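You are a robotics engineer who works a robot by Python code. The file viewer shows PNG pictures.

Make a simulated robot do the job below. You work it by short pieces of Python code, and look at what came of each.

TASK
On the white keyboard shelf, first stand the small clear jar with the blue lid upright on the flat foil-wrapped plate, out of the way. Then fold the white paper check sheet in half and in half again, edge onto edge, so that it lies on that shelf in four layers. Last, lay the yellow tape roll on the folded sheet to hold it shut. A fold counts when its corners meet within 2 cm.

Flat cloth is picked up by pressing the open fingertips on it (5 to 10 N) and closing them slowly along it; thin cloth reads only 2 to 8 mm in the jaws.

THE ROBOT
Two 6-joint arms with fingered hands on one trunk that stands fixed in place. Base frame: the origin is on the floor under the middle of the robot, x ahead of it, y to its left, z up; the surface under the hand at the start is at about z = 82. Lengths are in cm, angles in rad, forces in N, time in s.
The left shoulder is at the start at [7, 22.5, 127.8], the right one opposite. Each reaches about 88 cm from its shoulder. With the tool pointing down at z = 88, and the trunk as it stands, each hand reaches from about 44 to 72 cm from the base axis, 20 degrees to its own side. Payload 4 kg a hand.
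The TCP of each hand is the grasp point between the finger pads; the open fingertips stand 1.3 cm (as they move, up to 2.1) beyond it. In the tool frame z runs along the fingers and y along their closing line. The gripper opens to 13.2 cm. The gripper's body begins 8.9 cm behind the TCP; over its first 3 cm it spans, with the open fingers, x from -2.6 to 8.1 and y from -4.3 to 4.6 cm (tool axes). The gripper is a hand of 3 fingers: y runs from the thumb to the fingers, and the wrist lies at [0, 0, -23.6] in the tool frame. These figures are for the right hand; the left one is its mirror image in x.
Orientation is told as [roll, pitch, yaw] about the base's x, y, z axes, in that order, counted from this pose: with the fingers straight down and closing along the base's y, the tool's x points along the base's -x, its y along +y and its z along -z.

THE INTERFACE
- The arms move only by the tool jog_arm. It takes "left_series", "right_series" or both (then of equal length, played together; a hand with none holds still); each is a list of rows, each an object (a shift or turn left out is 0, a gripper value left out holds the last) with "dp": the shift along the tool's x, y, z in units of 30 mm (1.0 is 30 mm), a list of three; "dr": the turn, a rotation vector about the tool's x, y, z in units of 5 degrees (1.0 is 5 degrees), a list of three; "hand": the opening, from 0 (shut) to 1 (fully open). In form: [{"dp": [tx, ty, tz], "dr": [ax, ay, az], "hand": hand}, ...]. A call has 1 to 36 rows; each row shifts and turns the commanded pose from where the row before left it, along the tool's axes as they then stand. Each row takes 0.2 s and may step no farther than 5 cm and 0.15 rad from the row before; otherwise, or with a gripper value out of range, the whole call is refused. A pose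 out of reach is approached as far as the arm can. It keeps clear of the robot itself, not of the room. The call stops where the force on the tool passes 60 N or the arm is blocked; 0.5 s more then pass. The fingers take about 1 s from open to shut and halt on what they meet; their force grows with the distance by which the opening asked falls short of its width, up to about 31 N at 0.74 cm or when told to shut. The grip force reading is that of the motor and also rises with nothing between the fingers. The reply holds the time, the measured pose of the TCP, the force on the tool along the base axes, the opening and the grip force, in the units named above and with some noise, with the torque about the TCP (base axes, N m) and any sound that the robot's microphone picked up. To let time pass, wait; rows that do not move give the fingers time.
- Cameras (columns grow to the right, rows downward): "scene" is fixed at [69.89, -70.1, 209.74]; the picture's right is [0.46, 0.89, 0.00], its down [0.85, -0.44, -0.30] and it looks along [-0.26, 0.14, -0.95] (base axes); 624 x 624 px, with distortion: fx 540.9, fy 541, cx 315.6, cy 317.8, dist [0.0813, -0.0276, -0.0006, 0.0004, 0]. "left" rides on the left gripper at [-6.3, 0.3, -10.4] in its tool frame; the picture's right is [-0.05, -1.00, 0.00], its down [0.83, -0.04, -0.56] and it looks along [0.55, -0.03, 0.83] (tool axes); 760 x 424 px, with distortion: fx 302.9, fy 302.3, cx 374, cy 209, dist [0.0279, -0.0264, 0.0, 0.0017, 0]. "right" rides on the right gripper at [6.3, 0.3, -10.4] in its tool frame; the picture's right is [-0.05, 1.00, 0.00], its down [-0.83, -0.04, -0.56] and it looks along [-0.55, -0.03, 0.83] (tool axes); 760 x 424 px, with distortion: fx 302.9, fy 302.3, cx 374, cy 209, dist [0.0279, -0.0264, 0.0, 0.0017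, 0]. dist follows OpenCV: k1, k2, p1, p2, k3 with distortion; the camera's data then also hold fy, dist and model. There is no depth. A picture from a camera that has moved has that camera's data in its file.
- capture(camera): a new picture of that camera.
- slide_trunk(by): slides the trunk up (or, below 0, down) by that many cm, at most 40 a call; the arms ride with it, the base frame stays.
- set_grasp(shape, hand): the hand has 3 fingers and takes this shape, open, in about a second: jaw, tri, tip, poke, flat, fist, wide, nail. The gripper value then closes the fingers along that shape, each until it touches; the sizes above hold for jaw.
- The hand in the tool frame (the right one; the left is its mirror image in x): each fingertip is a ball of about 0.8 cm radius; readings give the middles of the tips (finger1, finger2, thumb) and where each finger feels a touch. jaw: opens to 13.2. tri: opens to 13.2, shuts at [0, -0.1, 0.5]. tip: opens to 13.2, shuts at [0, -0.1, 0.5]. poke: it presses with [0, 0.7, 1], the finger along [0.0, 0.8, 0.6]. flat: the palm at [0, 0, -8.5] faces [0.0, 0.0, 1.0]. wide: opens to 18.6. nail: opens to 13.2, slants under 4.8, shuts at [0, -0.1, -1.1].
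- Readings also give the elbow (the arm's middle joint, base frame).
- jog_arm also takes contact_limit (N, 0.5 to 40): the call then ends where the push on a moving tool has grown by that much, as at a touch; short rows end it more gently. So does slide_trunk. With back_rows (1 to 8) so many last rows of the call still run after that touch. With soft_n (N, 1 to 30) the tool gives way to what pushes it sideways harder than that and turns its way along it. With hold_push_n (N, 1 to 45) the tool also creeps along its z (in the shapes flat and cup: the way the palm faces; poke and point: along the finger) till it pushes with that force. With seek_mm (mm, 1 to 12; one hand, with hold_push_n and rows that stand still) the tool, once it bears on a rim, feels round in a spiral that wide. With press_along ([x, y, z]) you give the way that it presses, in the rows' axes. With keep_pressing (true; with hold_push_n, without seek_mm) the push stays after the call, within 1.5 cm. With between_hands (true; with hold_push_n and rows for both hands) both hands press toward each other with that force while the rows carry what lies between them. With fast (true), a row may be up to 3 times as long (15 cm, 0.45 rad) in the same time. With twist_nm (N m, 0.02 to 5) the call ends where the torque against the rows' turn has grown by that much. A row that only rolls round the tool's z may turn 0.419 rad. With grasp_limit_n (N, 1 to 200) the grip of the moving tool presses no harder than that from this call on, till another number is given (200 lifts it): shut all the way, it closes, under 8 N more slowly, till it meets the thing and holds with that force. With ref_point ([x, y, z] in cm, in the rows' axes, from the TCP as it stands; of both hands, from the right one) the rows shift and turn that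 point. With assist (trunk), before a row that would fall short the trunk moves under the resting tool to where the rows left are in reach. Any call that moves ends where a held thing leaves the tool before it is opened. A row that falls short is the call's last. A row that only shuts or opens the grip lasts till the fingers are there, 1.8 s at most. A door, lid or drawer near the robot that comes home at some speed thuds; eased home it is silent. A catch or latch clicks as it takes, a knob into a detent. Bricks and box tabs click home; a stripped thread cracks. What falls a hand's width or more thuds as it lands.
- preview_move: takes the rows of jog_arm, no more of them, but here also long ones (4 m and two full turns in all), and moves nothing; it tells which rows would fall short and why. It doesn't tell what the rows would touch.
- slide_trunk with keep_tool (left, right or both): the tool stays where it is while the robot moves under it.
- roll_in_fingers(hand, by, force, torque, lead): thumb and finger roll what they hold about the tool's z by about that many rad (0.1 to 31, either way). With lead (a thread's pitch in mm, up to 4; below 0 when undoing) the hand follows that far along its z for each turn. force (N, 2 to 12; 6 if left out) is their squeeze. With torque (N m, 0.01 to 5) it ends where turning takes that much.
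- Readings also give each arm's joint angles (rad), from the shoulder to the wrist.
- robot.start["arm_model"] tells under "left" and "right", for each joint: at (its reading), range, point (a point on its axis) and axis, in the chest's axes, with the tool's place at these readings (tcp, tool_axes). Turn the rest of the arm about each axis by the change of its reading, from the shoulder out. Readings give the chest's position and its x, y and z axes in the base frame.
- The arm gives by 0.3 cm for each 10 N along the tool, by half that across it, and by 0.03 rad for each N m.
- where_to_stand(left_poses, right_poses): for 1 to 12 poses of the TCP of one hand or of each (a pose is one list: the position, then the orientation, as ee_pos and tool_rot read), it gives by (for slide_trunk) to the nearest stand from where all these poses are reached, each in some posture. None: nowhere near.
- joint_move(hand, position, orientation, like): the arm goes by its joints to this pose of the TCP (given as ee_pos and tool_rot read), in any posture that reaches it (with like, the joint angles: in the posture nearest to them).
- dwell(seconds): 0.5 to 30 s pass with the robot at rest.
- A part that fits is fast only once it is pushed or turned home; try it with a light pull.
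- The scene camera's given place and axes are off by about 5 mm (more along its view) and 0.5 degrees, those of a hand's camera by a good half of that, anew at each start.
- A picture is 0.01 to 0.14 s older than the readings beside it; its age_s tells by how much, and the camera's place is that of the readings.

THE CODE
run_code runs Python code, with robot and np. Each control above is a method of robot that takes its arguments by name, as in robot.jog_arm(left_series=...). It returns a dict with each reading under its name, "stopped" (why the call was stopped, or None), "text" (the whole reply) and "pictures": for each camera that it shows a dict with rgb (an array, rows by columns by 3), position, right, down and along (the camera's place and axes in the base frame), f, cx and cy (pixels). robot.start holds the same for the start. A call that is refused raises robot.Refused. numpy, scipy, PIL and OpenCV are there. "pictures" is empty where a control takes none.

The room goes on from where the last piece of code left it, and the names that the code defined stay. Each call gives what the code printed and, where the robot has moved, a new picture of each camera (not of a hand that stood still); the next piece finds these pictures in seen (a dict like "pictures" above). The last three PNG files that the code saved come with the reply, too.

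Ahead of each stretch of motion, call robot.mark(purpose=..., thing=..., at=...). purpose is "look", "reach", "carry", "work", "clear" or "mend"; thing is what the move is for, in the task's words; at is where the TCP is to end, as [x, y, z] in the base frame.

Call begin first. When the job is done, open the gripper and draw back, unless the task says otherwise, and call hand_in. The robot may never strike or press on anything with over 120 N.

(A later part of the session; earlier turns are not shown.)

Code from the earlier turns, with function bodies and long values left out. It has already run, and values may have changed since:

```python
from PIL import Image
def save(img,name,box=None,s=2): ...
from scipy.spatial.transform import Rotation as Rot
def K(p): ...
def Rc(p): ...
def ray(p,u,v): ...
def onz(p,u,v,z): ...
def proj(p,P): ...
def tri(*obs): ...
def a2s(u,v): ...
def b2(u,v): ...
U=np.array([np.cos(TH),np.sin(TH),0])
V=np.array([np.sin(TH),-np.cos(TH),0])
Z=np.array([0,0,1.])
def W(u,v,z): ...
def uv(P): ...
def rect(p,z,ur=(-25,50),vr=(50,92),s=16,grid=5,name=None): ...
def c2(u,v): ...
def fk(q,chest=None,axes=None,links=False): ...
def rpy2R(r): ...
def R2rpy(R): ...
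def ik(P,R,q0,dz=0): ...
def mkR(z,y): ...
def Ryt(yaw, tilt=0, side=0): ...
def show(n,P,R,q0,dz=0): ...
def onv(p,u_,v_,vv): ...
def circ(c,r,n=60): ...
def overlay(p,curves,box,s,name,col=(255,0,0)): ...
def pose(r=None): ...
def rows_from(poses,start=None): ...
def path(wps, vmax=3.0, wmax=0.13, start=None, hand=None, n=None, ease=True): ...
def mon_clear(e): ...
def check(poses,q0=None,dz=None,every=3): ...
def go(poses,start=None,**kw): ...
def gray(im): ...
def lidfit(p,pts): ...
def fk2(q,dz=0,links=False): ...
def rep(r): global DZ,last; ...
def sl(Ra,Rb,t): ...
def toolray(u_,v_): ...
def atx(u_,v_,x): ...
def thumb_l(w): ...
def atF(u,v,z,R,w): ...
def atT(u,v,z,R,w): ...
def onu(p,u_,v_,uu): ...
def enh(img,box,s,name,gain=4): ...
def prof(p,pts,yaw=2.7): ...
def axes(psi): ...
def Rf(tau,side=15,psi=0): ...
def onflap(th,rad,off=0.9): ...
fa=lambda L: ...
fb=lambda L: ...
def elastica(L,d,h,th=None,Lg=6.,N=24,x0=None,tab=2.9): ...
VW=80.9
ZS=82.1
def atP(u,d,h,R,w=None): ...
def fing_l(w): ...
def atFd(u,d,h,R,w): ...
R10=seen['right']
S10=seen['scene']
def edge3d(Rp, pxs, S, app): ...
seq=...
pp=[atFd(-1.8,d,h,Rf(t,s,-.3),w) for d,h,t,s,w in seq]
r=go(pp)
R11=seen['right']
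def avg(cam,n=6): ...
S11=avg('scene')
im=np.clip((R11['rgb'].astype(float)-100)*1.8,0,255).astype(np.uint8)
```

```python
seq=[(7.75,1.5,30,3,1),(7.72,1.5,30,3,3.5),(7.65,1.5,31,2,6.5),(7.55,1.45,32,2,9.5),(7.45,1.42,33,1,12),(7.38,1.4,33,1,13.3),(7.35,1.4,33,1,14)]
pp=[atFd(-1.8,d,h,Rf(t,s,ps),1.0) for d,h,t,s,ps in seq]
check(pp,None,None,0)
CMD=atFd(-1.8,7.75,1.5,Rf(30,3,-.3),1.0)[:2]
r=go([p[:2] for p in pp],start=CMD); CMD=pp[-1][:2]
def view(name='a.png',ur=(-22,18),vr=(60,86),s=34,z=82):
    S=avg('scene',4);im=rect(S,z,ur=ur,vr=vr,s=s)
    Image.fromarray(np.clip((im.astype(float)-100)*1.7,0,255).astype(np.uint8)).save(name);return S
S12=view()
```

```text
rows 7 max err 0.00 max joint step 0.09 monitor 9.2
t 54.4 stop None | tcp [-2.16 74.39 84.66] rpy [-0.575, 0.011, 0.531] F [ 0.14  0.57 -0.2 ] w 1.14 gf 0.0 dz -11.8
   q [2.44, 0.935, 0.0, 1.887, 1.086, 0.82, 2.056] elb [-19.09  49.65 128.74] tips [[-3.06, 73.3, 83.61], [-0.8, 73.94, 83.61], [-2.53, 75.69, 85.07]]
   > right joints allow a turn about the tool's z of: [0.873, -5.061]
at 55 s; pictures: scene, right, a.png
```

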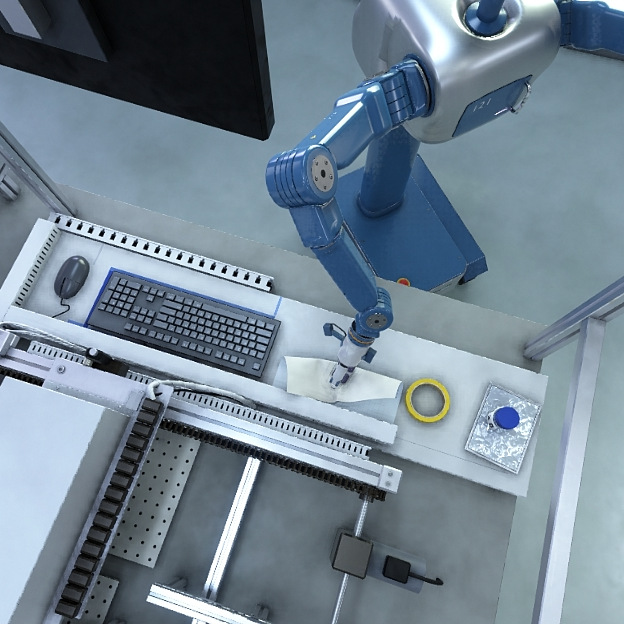

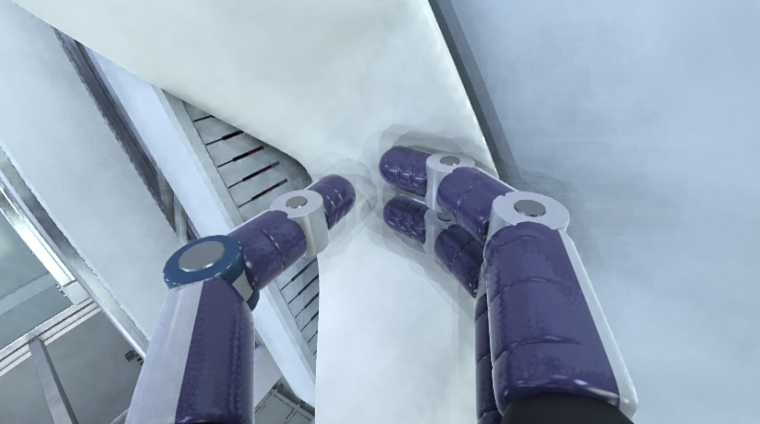

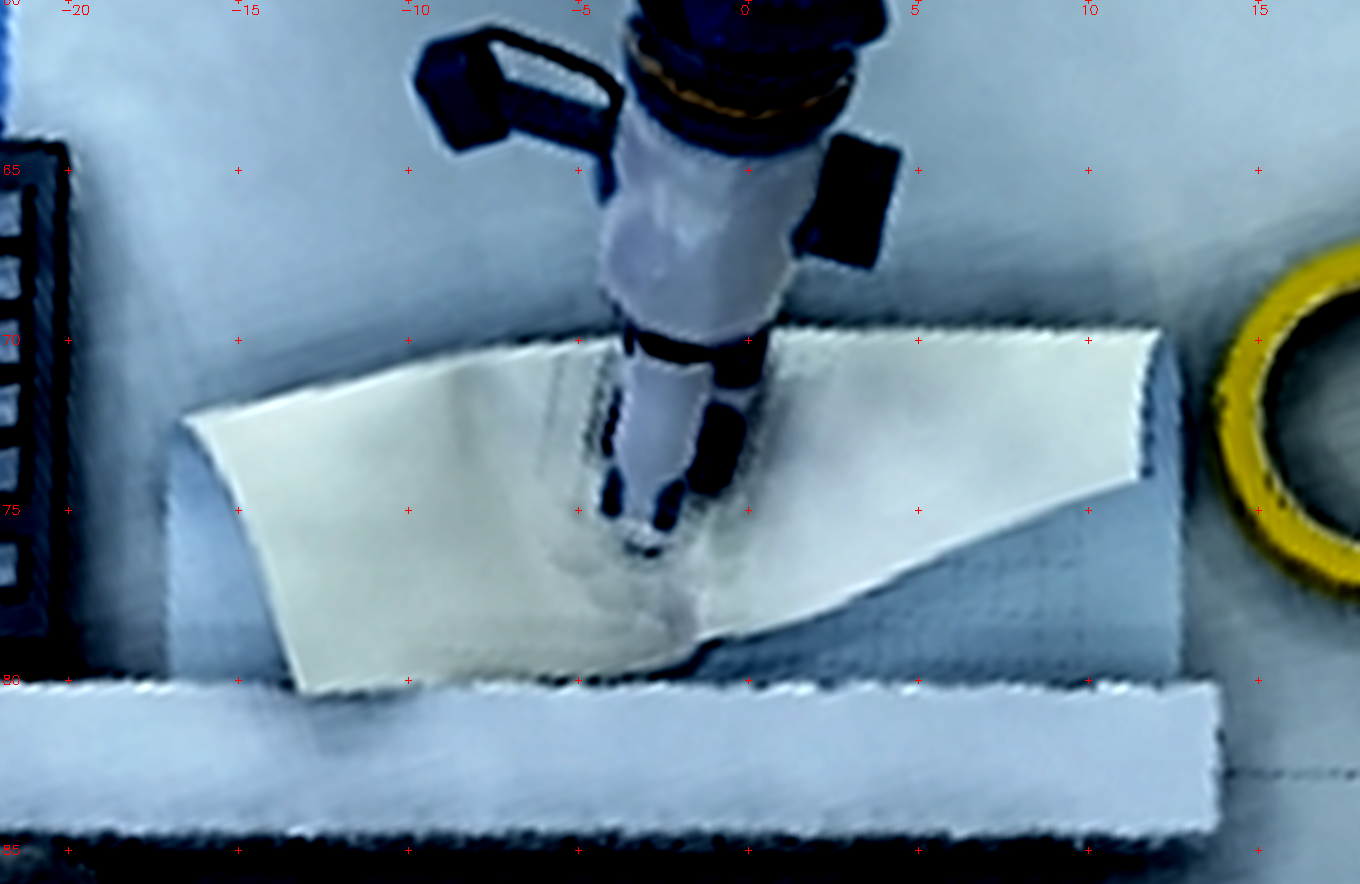

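```python
def atx(p,u_,v_,x):
    o,d=ray(p,u_,v_);P,R=pose();o=R.T@(o-P);d=R.T@d;return o+d*(x-o[0])/d[0]
print('ball',atx(seen['right'],400,166,1.22),'knuckle',atx(seen['right'],450,161,2.2),'mid',atx(seen['right'],531,208,2.4),'th knuckle',atx(seen['right'],297,202,1.0),'th mid',atx(seen['right'],203,254,1.3))
seq=[(7.35,1.4,34,1,12),(7.38,1.42,36,1,9),(7.42,1.45,38,1,6),(7.48,1.45,40,1,3.5),(7.5,1.42,41,1,2)]+[(7.5,1.42-.12*i,41,1,2) for i in range(1,9)]
pp=[atFd(-1.8,d,h,Rf(t,s,ps),1.0)[:2] for d,h,t,s,ps in seq]
check(pp,None,None,0)
```

```text
ball [1.22 1.21 0.06] knuckle [ 2.2   2.62 -1.78] mid [ 2.4   3.75 -4.8 ] th knuckle [ 1.   -2.36 -1.86] th mid [ 1.3  -4.09 -4.65]
rows 13 max err 0.00 max joint step 0.10 monitor 9.6
at 55 s; pictures: none, as the robot has not moved
```

```python
seq=[(7.35,1.4,34,1,12.5),(7.4,1.42,37,1,10),(7.45,1.45,40,1,7),(7.5,1.45,43,1,4.5),(7.55,1.42,45.5,1,2.8),(7.6,1.4,47,1,2)]
pp=[atFd(-1.8,d,h,Rf(t,s,ps),1.0)[:2] for d,h,t,s,ps in seq]
p2=[atFd(-1.8,7.6,1.4-.12*i,Rf(47,1,2),1.0)[:2] for i in range(1,10)]
check(pp+p2,None,None,0)
r=go(pp,start=CMD); CMD=pp[-1][:2]
r=go(p2,start=CMD,contact_limit=8)
S13=view()
```

```text
rows 15 max err 0.00 max joint step 0.13 monitor 9.8
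t 56.0 stop None | tcp [-1.8  73.87 84.91] rpy [-0.825, 0.009, 0.732] F [-0.14 -0.71  0.4 ] w 1.15 gf 0.0 dz -11.8
   q [2.436, 1.114, 0.0, 2.054, 0.504, 1.012, 2.217] elb [-23.35  49.21 125.  ] tips [[-2.91, 73.27, 83.69], [-0.57, 73.44, 83.7], [-1.89, 75.08, 85.64]]
   > right joints allow a turn about the tool's z of: [0.698, -5.236]
t 58.5 stop stopped in row 9 (right hand): the force on the tool changed by as much as was asked; the commanded pose now lies on the row's line, as far along as the tool got | tcp [-1.78 73.81 84.29] rpy [-0.823, 0.009, 0.735] F [-1.48  1.2   6.  ] w 1.03 gf 0.0 dz -11.8
   q [2.405, 1.084, 0.0, 2.044, 0.497, 0.995, 2.257] elb [-22.44  49.58 124.93] tips [[-3.04, 73.3, 83.13], [-0.56, 73.4, 83.12], [-1.87, 75.02, 85.02]]
   > right_touch: [[1.15, 3.47, -0.42], [-1.15, 3.51, -0.26], -]
   > right joints allow a turn about the tool's z of: [0.524, -5.236]
   > stopped in row 9 (right hand): the force on the tool changed by as much as was asked; the commanded pose now lies on the row's line, as far along as the tool got
at 59 s; pictures: scene, right, a.png
```

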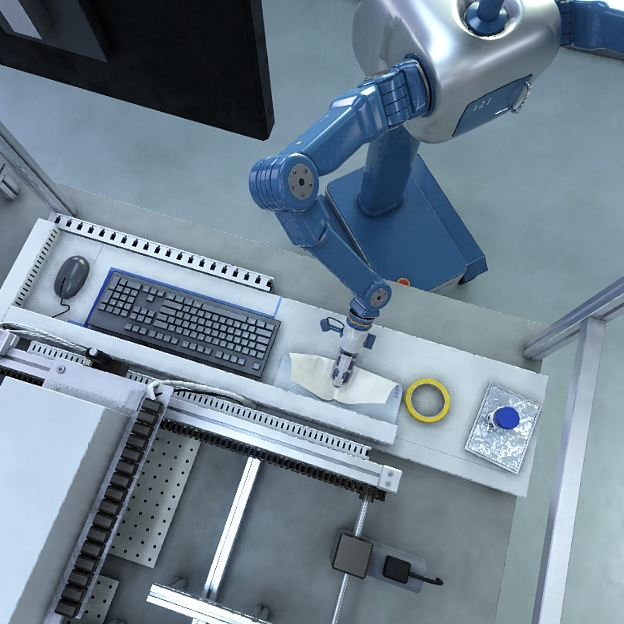

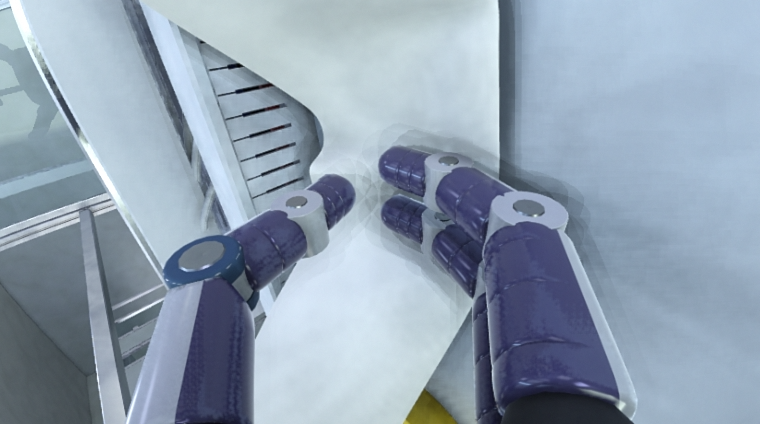

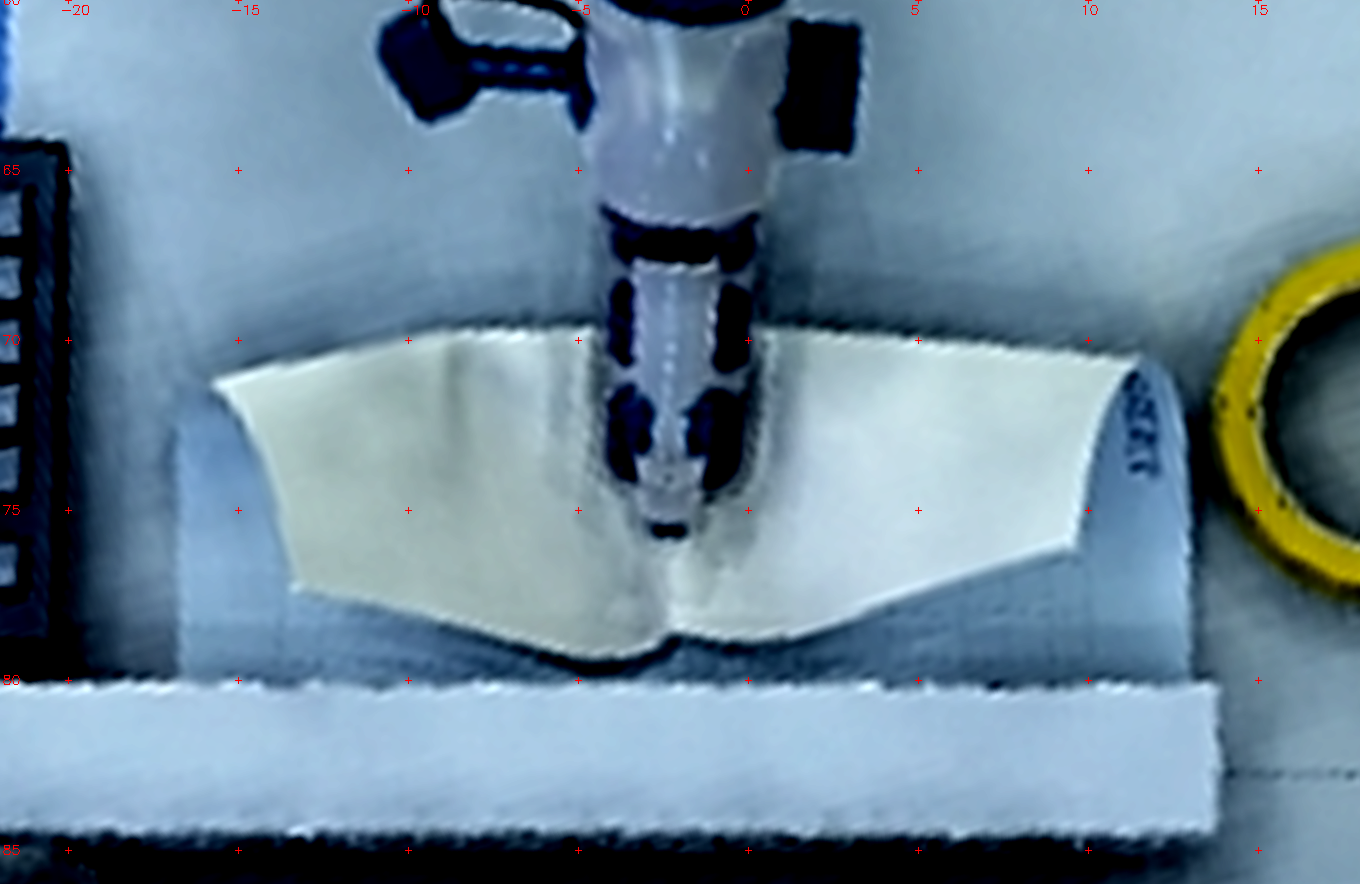

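```python
wps=[atFd(-1.8,d,h,Rf(t,s,ps),1.0)[:2] for d,h,t,s,ps in [(7.8,2.4,43,2,2),(9,4.4,35,4,2),(11.2,6.6,24,7,0),(13.5,8.5,14,9,-3)]]
pp=path(wps,vmax=1.1,wmax=.08)
check(pp,None,None,2)
robot.mark(purpose="work",thing="white paper check sheet",at=pp[-1][0].tolist())
r=go(pp); CMD=pp[-1][:2]
S14=view()
```

```text
0 [-1.79 73.8  84.63] e0.00 [2.42 1.09 2.05 0.53 0.99 2.23] elb [-21.  51. 125.] wr [ -1.  57. 101.] mon 11.1
2 [-1.8  73.52 86.34] e0.00 [2.54 1.13 2.04 0.74 0.98 2.  ] elb [-23.  50. 125.] wr [ -0.  58. 104.] mon 10.3
4 [-1.78 72.39 88.04] e0.00 [2.64 1.12 2.01 1.02 0.98 1.78] elb [-23.  50. 127.] wr [  0.  60. 108.] mon 9.1
6 [-1.74 70.93 89.48] e0.00 [2.7  1.07 1.98 1.29 0.99 1.57] elb [-23.  49. 128.] wr [  1.  61. 111.] mon 7.4
8 [-1.69 69.37 90.8 ] e0.00 [2.73 1.02 1.93 1.53 1.02 1.37] elb [-22.  49. 130.] wr [  1.  62. 113.] mon 6.0
10 [-1.66 68.53 91.43] e0.00 [2.73 0.99 1.91 1.64 1.03 1.28] elb [-22.  49. 131.] wr [  2.  63. 114.] mon 5.4
rows 11 max err 0.00 max joint step 0.14 monitor 5.4
t 61.6 stop None | tcp [-1.82 68.54 91.23] rpy [-0.247, 0.154, 0.804] F [ 0.14  0.71 -0.6 ] w 1.08 gf 0.1 dz -11.8
   q [2.744, 1.011, 0.0, 1.911, 1.63, 1.049, 1.269] elb [-23.9   46.81 130.79] tips [[-3.14, 67.4, 90.59], [-0.73, 67.36, 90.26], [-1.83, 69.95, 91.19]]
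   > right joints allow a turn about the tool's z of: [1.745, -4.189]
at 62 s; pictures: scene, right, a.png
```

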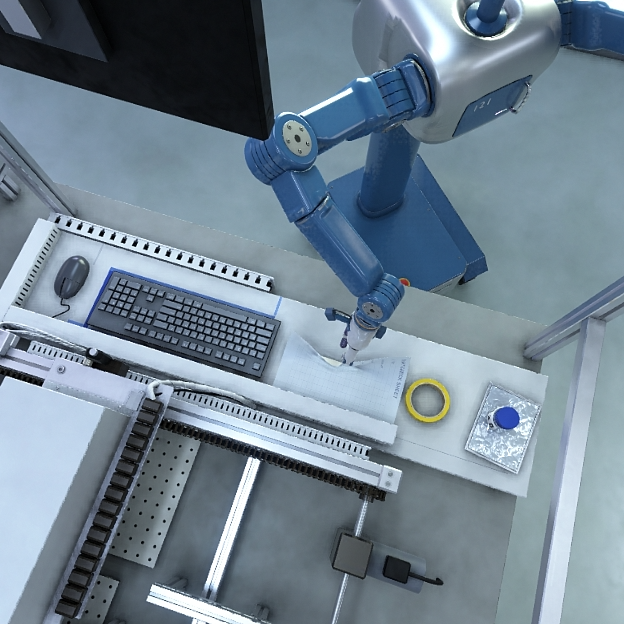

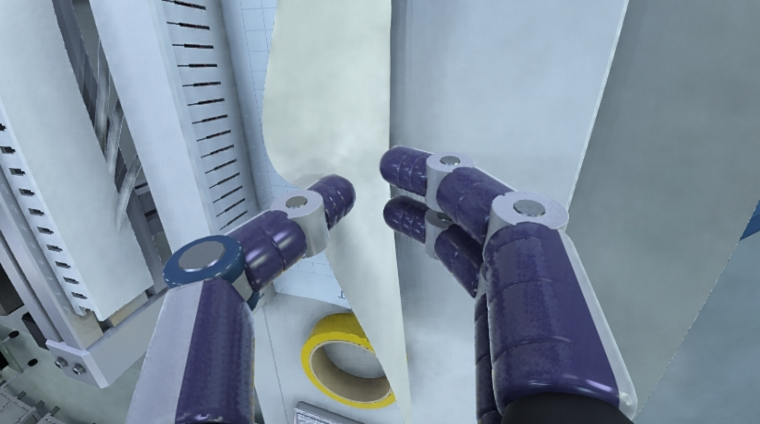

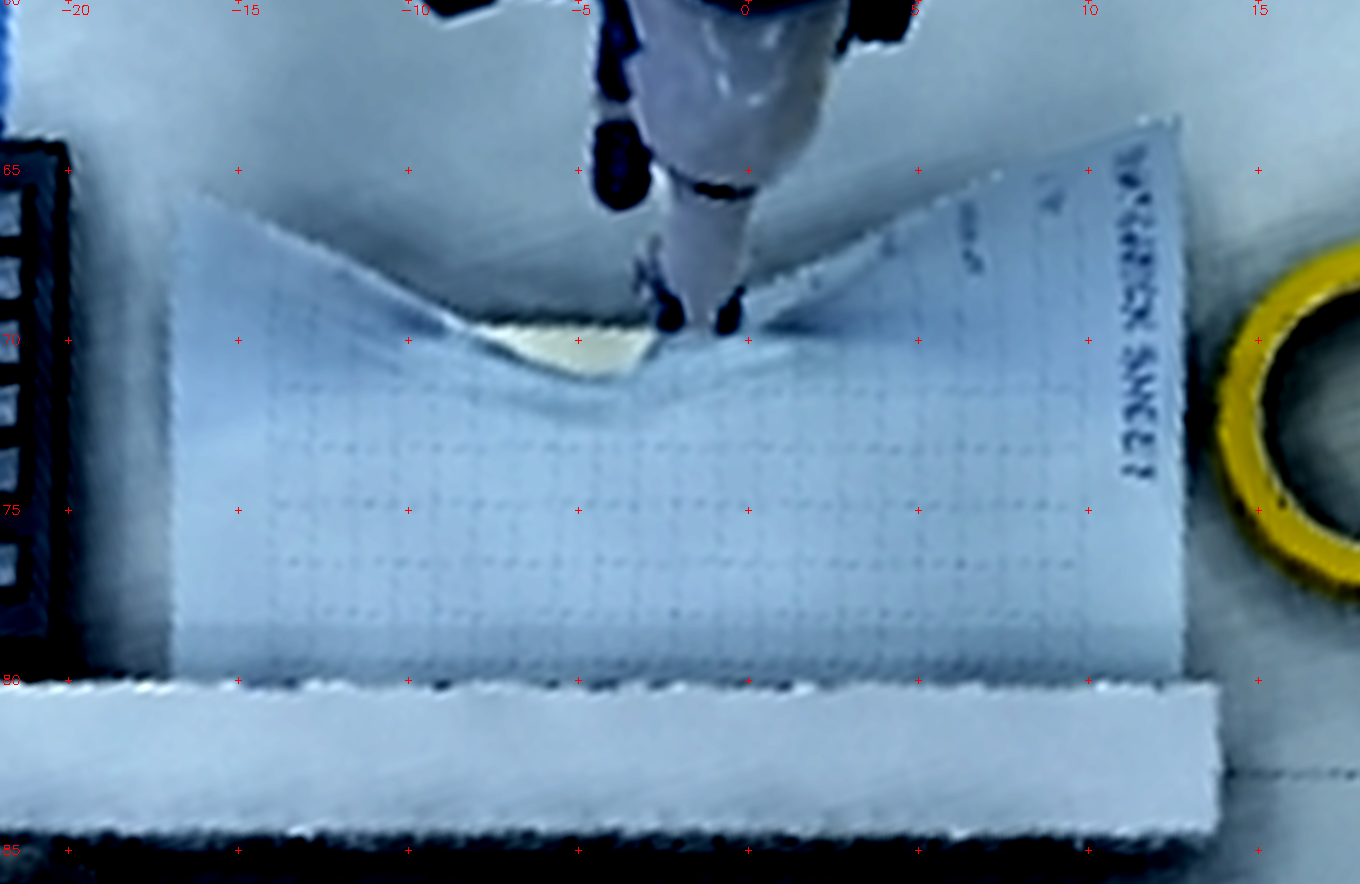

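```python
def Rg(psi,lv=0,lu=0):
    z=-Z+V*np.tan(np.radians(lv))-U*np.tan(np.radians(lu));z/=np.linalg.norm(z)
    ax=np.cross(-Z,z);n=np.linalg.norm(ax)
    T=Rot.from_rotvec(ax/n*np.arcsin(n)).as_matrix() if n>1e-9 else np.eye(3)
    return T@Rf(0,0,psi)
def atC(u,d,h,R): return (W(u,VW-d,ZS+h)-.45*R[:,2],R)
wps=[atC(-1.8,14.2,7.6,Rg(-25,6,8)),atC(-1.8,15.2,6.0,Rg(-65,0,6)),atC(-1.8,15.0,4.6,Rg(-87,-2,2)),atC(-1.8,14.0,4.0,Rg(-87,-2,0))]
pp=path(wps,vmax=1.0,wmax=.14,hand=(.08,1,.45,.9),start=CMD)
check(pp,None,None,2)
print(robot.preview_move(right_series=rows_from(pp,CMD))['text'])
```

```text
0 [-1.67 68.29 91.29] e0.00 [2.74 1.   1.91 1.66 1.04 1.22] elb [-22.  49. 131.] wr [  2.  63. 114.] mon 5.5
2 [-1.72 67.21 90.62] e0.00 [2.72 1.   1.88 1.75 1.04 0.95] elb [-21.  49. 130.] wr [  1.  63. 114.] mon 5.7
4 [-1.74 66.47 89.93] e0.00 [2.69 0.98 1.85 1.85 1.04 0.64] elb [-21.  49. 130.] wr [  1.  64. 113.] mon 6.0
6 [-1.75 65.99 89.38] e0.00 [2.68 1.   1.84 1.88 1.04 0.34] elb [-21.  49. 130.] wr [  1.  65. 113.] mon 6.3
8 [-1.75 65.73 88.81] e0.00 [2.65 0.99 1.81 1.94 1.03 0.04] elb [-21.  49. 130.] wr [  1.  65. 112.] mon 6.6
10 [-1.76 65.74 88.01] e0.00 [ 2.64  1.01  1.79  1.97  1.02 -0.26] elb [-21.  50. 129.] wr [ -0.  66. 112.] mon 7.1
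12 [-1.79 66.06 86.99] e0.00 [ 2.62  1.05  1.75  2.    0.99 -0.55] elb [-22.  50. 128.] wr [ -1.  67. 111.] mon 7.9
14 [-1.8  66.92 86.55] e0.00 [ 2.6   1.06  1.72  2.03  0.97 -0.59] elb [-22.  50. 128.] wr [ -2.  68. 110.] mon 8.3
rows 15 max err 0.00 max joint step 0.17 monitor 5.5
every row is in reach
right fingertips at the last pose, as now bent (base frame): [[45.8, -50.5, 85.8], [44.1, -48.7, 85.9], [47.0, -47.8, 85.9]]
at 62 s; pictures: scene
```

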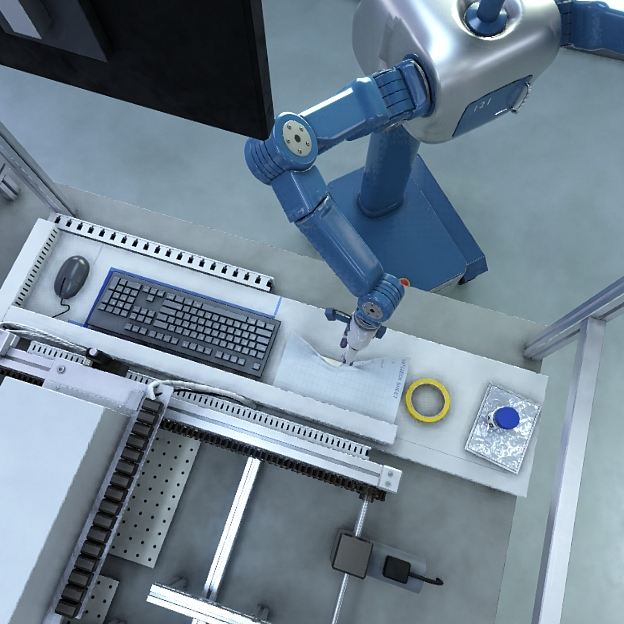

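```python
robot.mark(purpose="work",thing="white paper check sheet",at=pp[-1][0].tolist())
r=go(pp,start=CMD); CMD=pp[-1][:2]; print(r['right_fingertips'])
S15=view()
```

```text
t 65.2 stop None | tcp [-1.88 66.95 86.3 ] rpy [0.007, -0.038, 2.313] F [-0.   -0.28  0.  ] w 13.14 gf 0.1 dz -11.8
   q [2.602, 1.063, 0.0, 1.712, 2.028, 0.976, -0.607] elb [-23.7   48.23 127.66] tips [[-9.33, 67.85, 85.84], [-9.24, 65.41, 85.91], [5.59, 67.29, 85.85]]
   > right joints allow a turn about the tool's z of: [3.665, -2.269]
[[1.24, 7.4, 0.47], [-1.2, 7.42, 0.49], [0.04, -7.48, 0.4]]
at 65 s; pictures: scene, right, a.png
```

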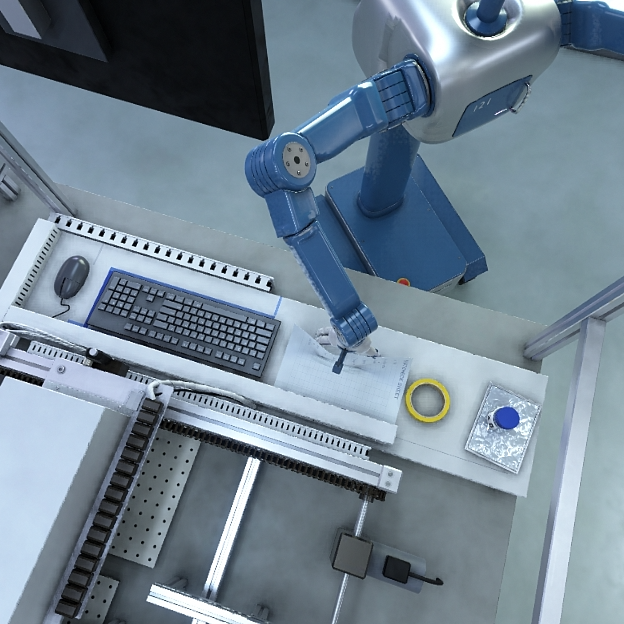

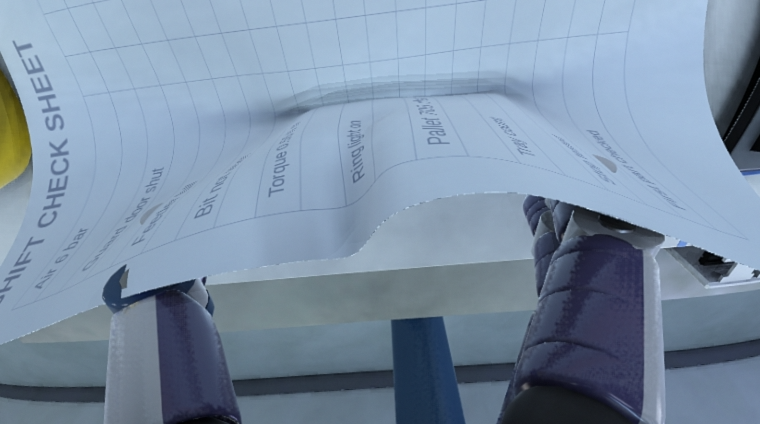

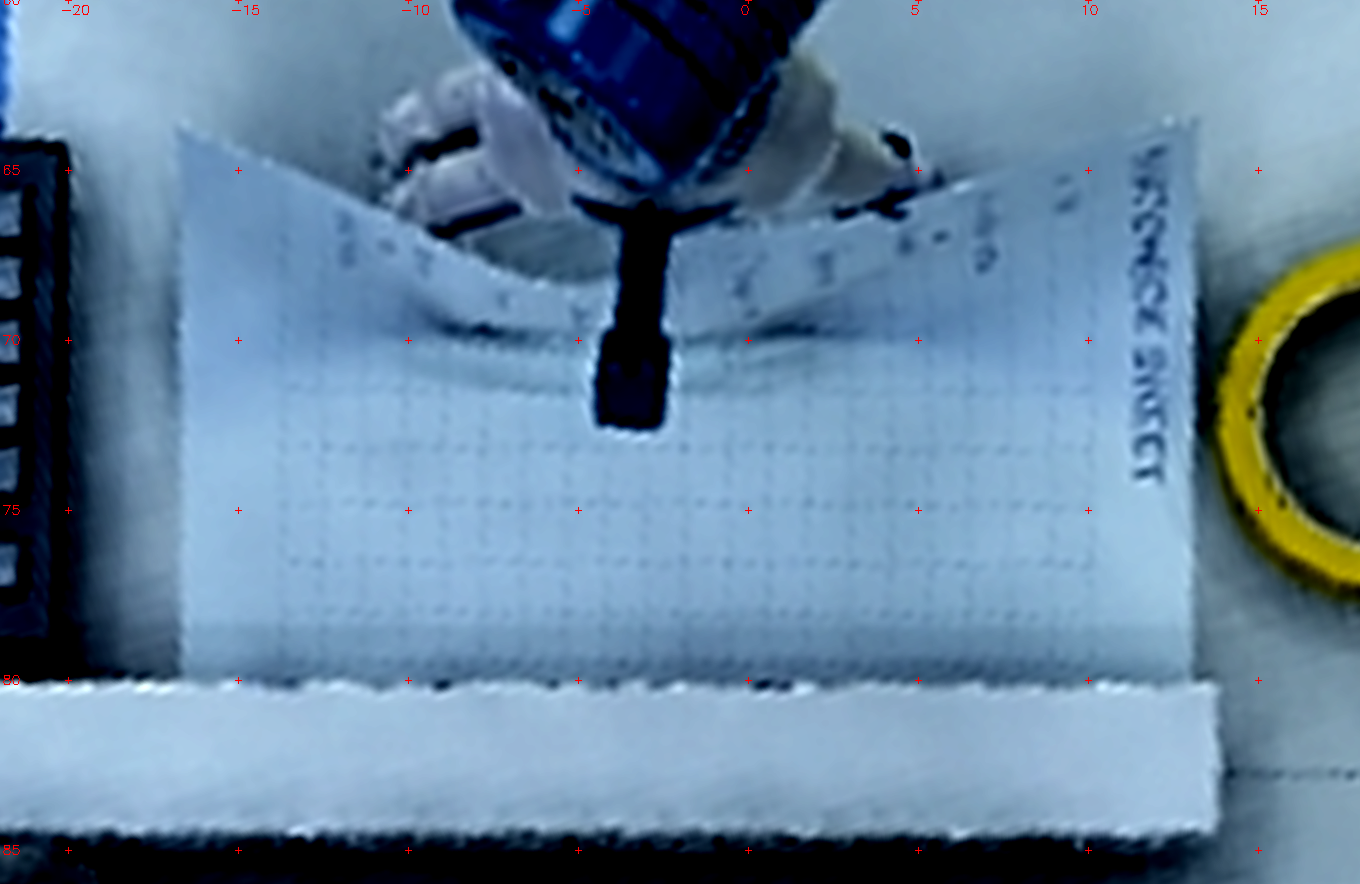

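```python
RW=Rg(-87,0,0)
wps=[atC(-1.7,d,h,RW) for d,h in [(12.7,3.9),(11.6,3.7),(10.5,3.4),(9.5,2.8),(8.9,2.1),(8.7,1.6)]]
pp=path(wps,vmax=.6,wmax=.1,start=CMD)
check(pp,None,None,0)
robot.mark(purpose="work",thing="white paper check sheet",at=atC(-1.7,8.6,1,RW)[0].tolist())
r=go(pp,start=CMD); CMD=pp[-1][:2]
S16=view()
```

```text
rows 13 max err 0.00 max joint step 0.03 monitor 8.2
t 68.1 stop None | tcp [-1.98 72.37 83.93] rpy [-0.002, -0.005, 2.307] F [ 0.28 -0.57  0.  ] w 13.12 gf 0.1 dz -11.8
   q [2.37, 0.916, 0.0, 1.485, 2.293, 0.838, -0.833] elb [-17.9   50.18 127.82] tips [[-9.43, 73.24, 83.44], [-9.33, 70.8, 83.43], [5.49, 72.77, 83.54]]
   > right joints allow a turn about the tool's z of: [3.84, -2.094]
at 68 s; pictures: scene, right, a.png
```

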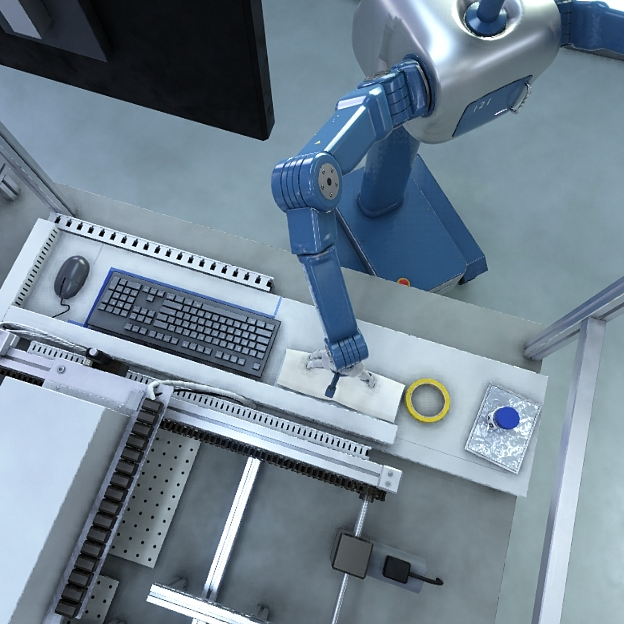

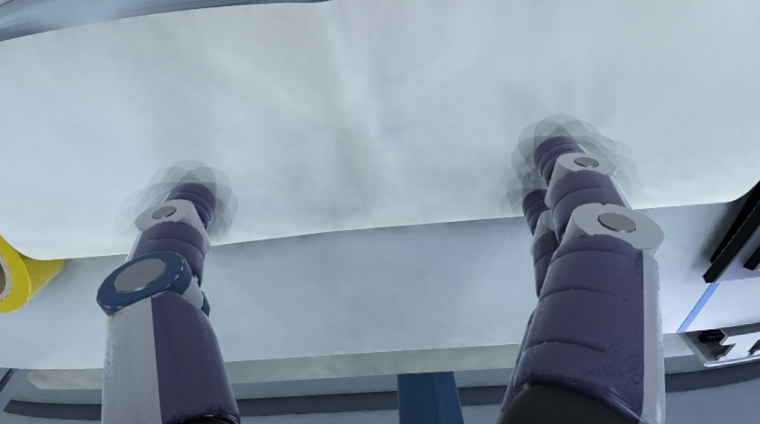

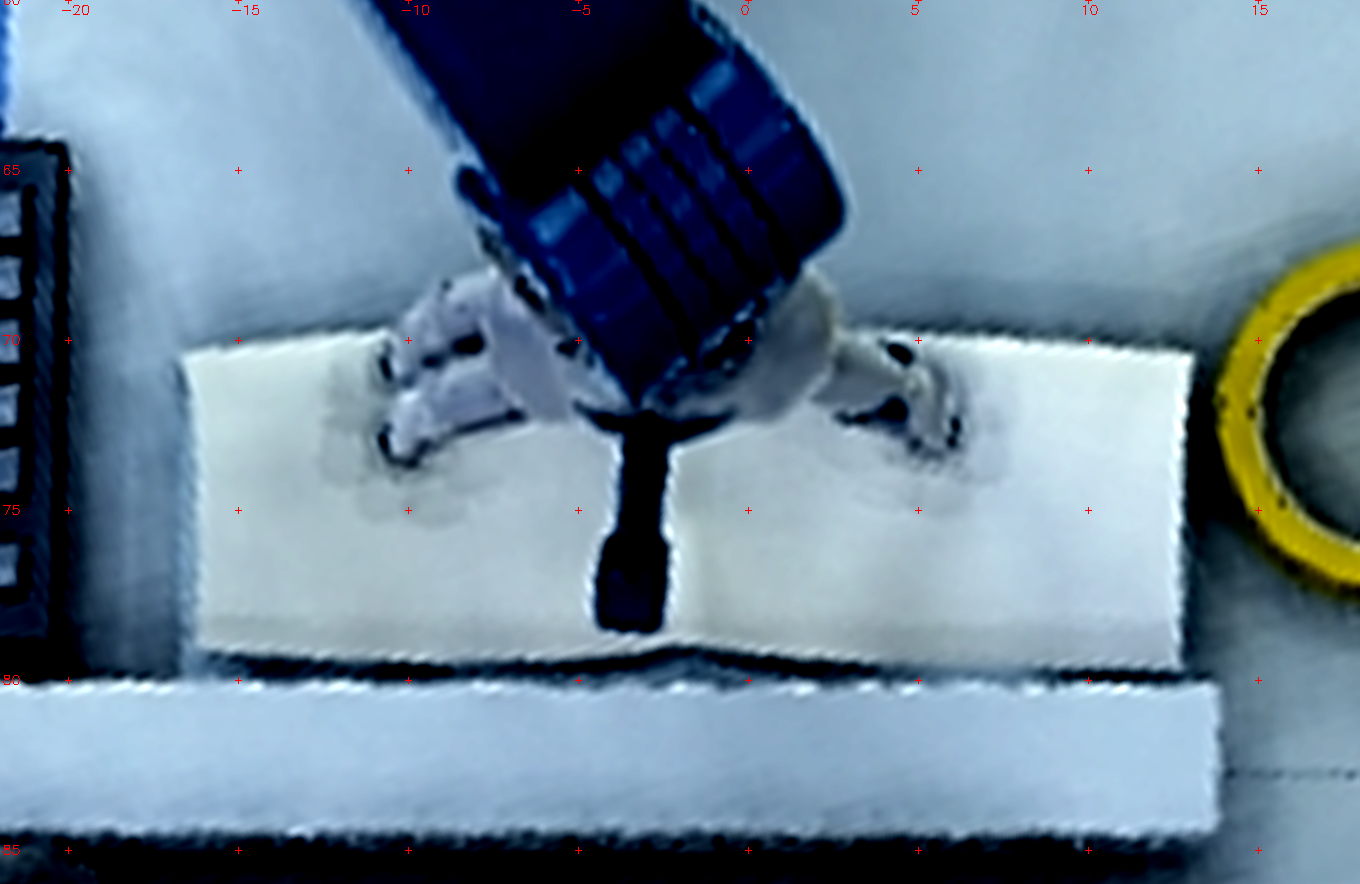

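```python
p2=[atC(-1.7,8.7+.03*i,1.6-.1*i,RW) for i in range(1,10)]
r=go(p2,start=CMD,contact_limit=10); print(r['right_moment'])
S17=view()
```

```text
t 70.4 stop None | tcp [-1.79 71.99 83.31] rpy [0.003, -0.002, 2.309] F [-0.   -0.14  6.3 ] w 13.11 gf 0.1 dz -11.7
   q [2.354, 0.913, 0.0, 1.494, 2.29, 0.817, -0.822] elb [-17.25  50.13 127.54] tips [[-9.24, 72.88, 82.86], [-9.15, 70.44, 82.84], [5.68, 72.38, 82.89]]
   > right joints allow a turn about the tool's z of: [3.84, -2.094]
[-0.05, 0.06, -0.01]
at 71 s; pictures: scene, right, a.png
```

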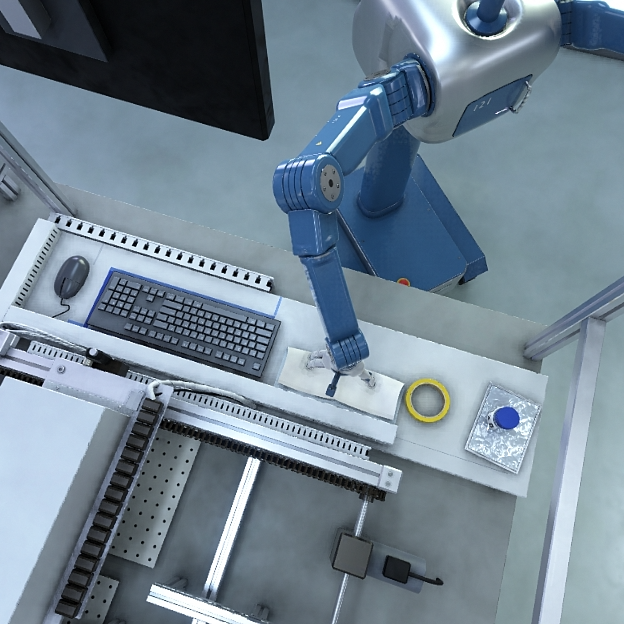

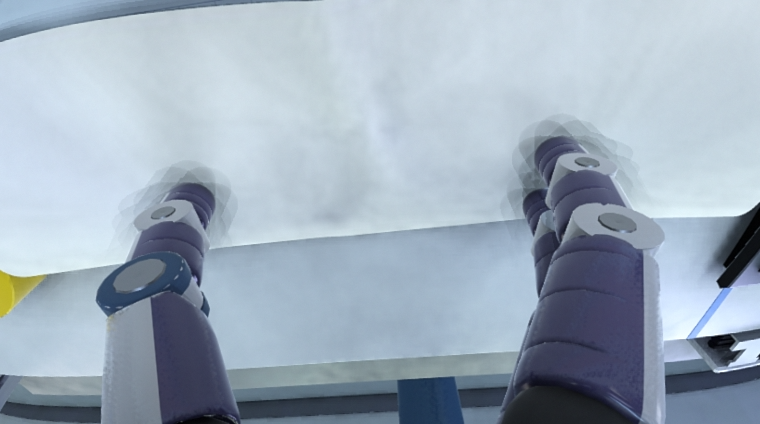

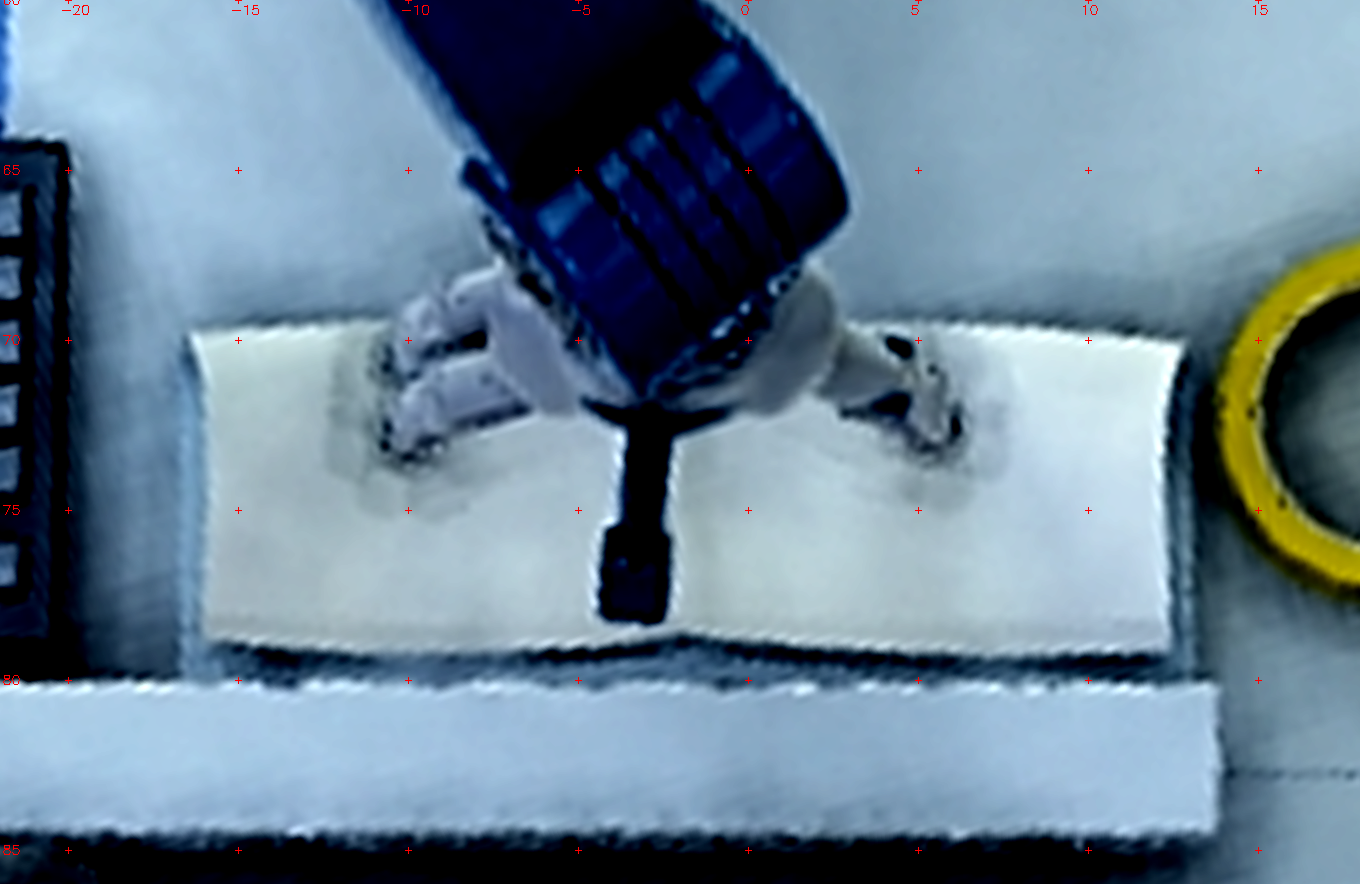

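```python
CMD=p2[-1]
wps=[atC(-1.7,9.3,2.6,RW),atC(-2.6,9.9,4.2,RW),atC(-6.2,9.9,4.3,RW),atC(-6.9,9.6,3.7,RW)]
pp=path(wps,vmax=1.3,wmax=.1,start=CMD)
check(pp,None,None,3)
robot.mark(purpose="work",thing="white paper check sheet",at=atC(-6.9,9,.8,RW)[0].tolist())
r=go(pp,start=CMD); CMD=pp[-1][:2]
S18=view()
```

```text
0 [-1.7  71.89 83.65] e0.00 [ 2.36  0.91  1.5   2.28  0.82 -0.8 ] elb [-16.  52. 128.] wr [ -2.  72. 107.] mon 11.1
3 [-2.36 71.05 86.63] e0.00 [ 2.51  0.98  1.57  2.16  0.92 -0.73] elb [-19.  51. 128.] wr [ -2.  71. 110.] mon 8.7
6 [-5.95 71.   86.85] e0.00 [ 2.65  1.18  1.59  1.95  1.05 -0.71] elb [-24.  50. 125.] wr [ -6.  71. 110.] mon 10.4
8 [-6.9  71.3  86.25] e0.00 [ 2.65  1.21  1.58  1.93  1.06 -0.72] elb [-25.  50. 124.] wr [ -7.  71. 110.] mon 11.3
rows 9 max err 0.00 max joint step 0.07 monitor 8.6
t 72.8 stop None | tcp [-7.08 71.54 86.21] rpy [0.001, -0.009, 2.31] F [-0.14  0.85 -0.1 ] w 13.09 gf 0.2 dz -11.9
   q [2.649, 1.206, 0.0, 1.566, 1.944, 1.066, -0.747] elb [-26.33  47.91 124.64] tips [[-14.53, 72.43, 85.74], [-14.44, 69.99, 85.74], [0.39, 71.92, 85.8]]
   > right joints allow a turn about the tool's z of: [3.84, -2.094]
at 73 s; pictures: scene, right, a.png
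```

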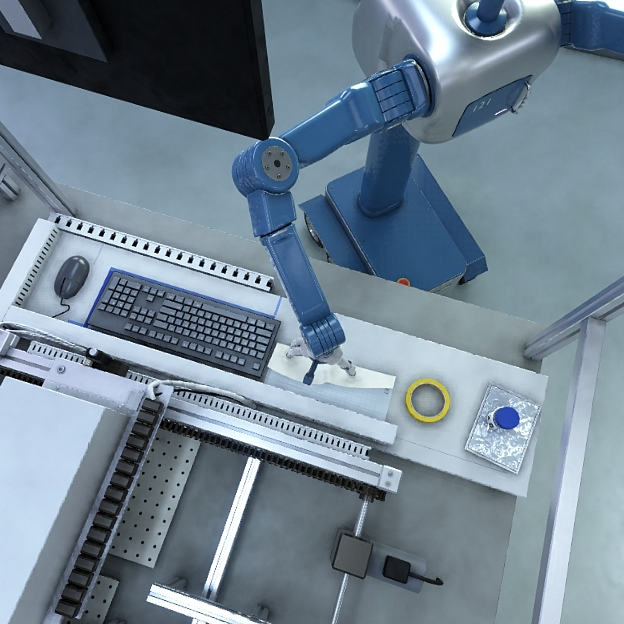

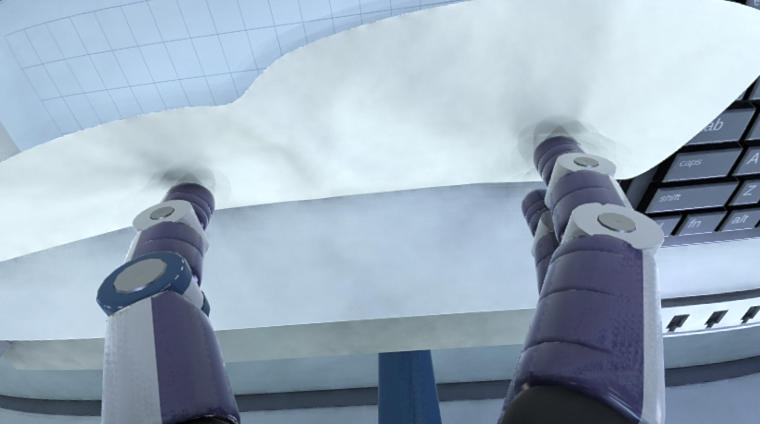

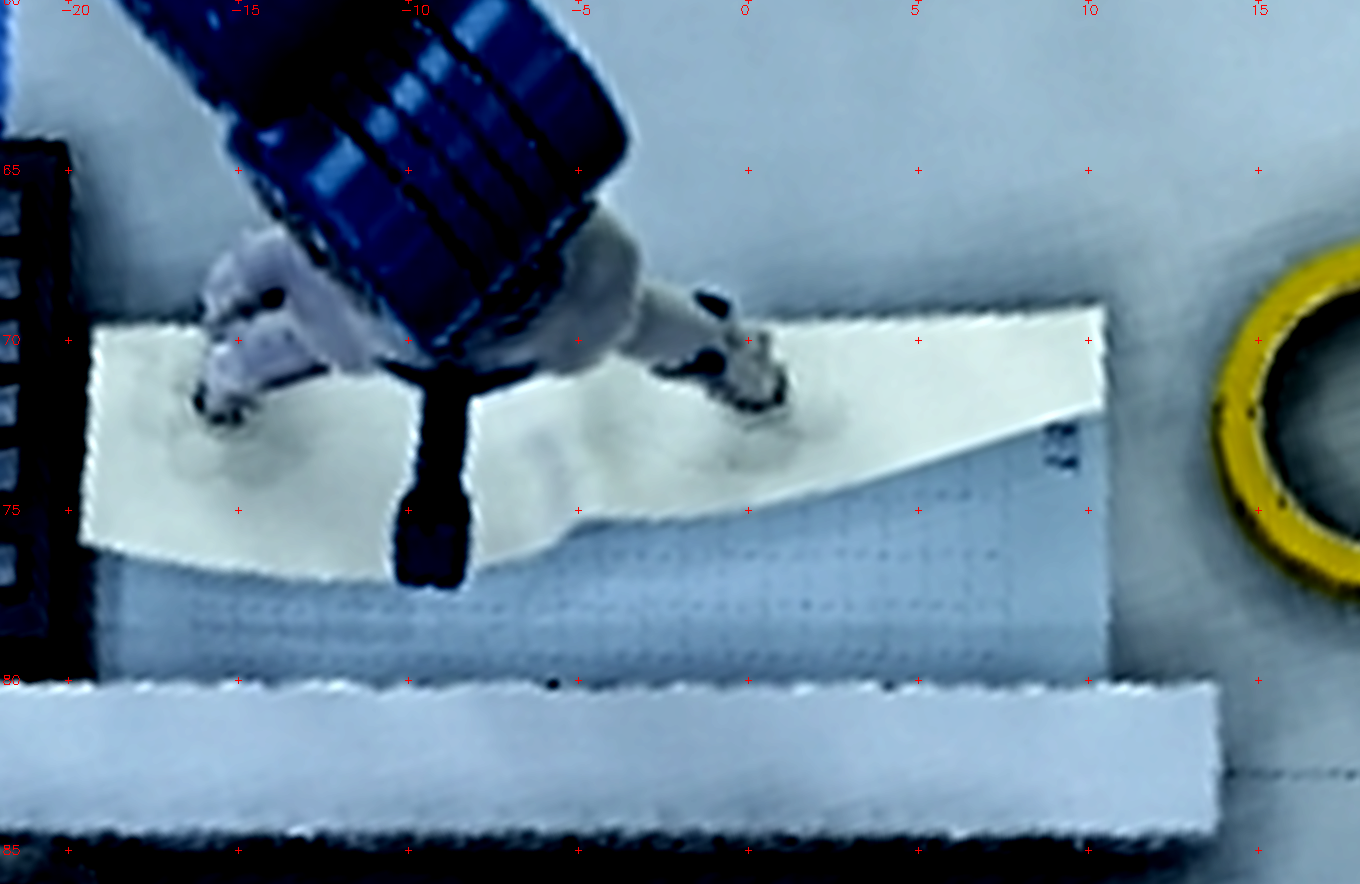

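```python
wps=[atC(-5.6,9.3,3.0,RW),atC(-4.6,9.0,2.0,RW),atC(-4.4,9.0,1.3,RW)]
pp=path(wps,vmax=.7,wmax=.1,start=CMD)
robot.mark(purpose="work",thing="white paper check sheet",at=atC(-4.4,9,.7,RW)[0].tolist())
pp=[p[:2] for p in pp]+[atC(-4.4,9.0,h,RW) for h in (1.05,.85,.7,.6,.6)]
r=go(pp,start=CMD); CMD=pp[-1][:2]; print(r['right_moment'])
S19=view()
```

```text
t 75.8 stop None | tcp [-4.5  71.97 83.35] rpy [-0.004, -0.005, 2.309] F [-1.41 -0.28 10.3 ] w 13.2 gf 0.1 dz -11.8
   q [2.417, 1.019, 0.0, 1.504, 2.18, 0.866, -0.819] elb [-20.97  49.85 126.6 ] tips [[-11.95, 72.86, 82.84], [-11.85, 70.42, 82.84], [2.93, 72.34, 82.84]]
   > right joints allow a turn about the tool's z of: [3.84, -2.094]
[0.1, -0.15, -0.02]
at 76 s; pictures: scene, right, a.png
```

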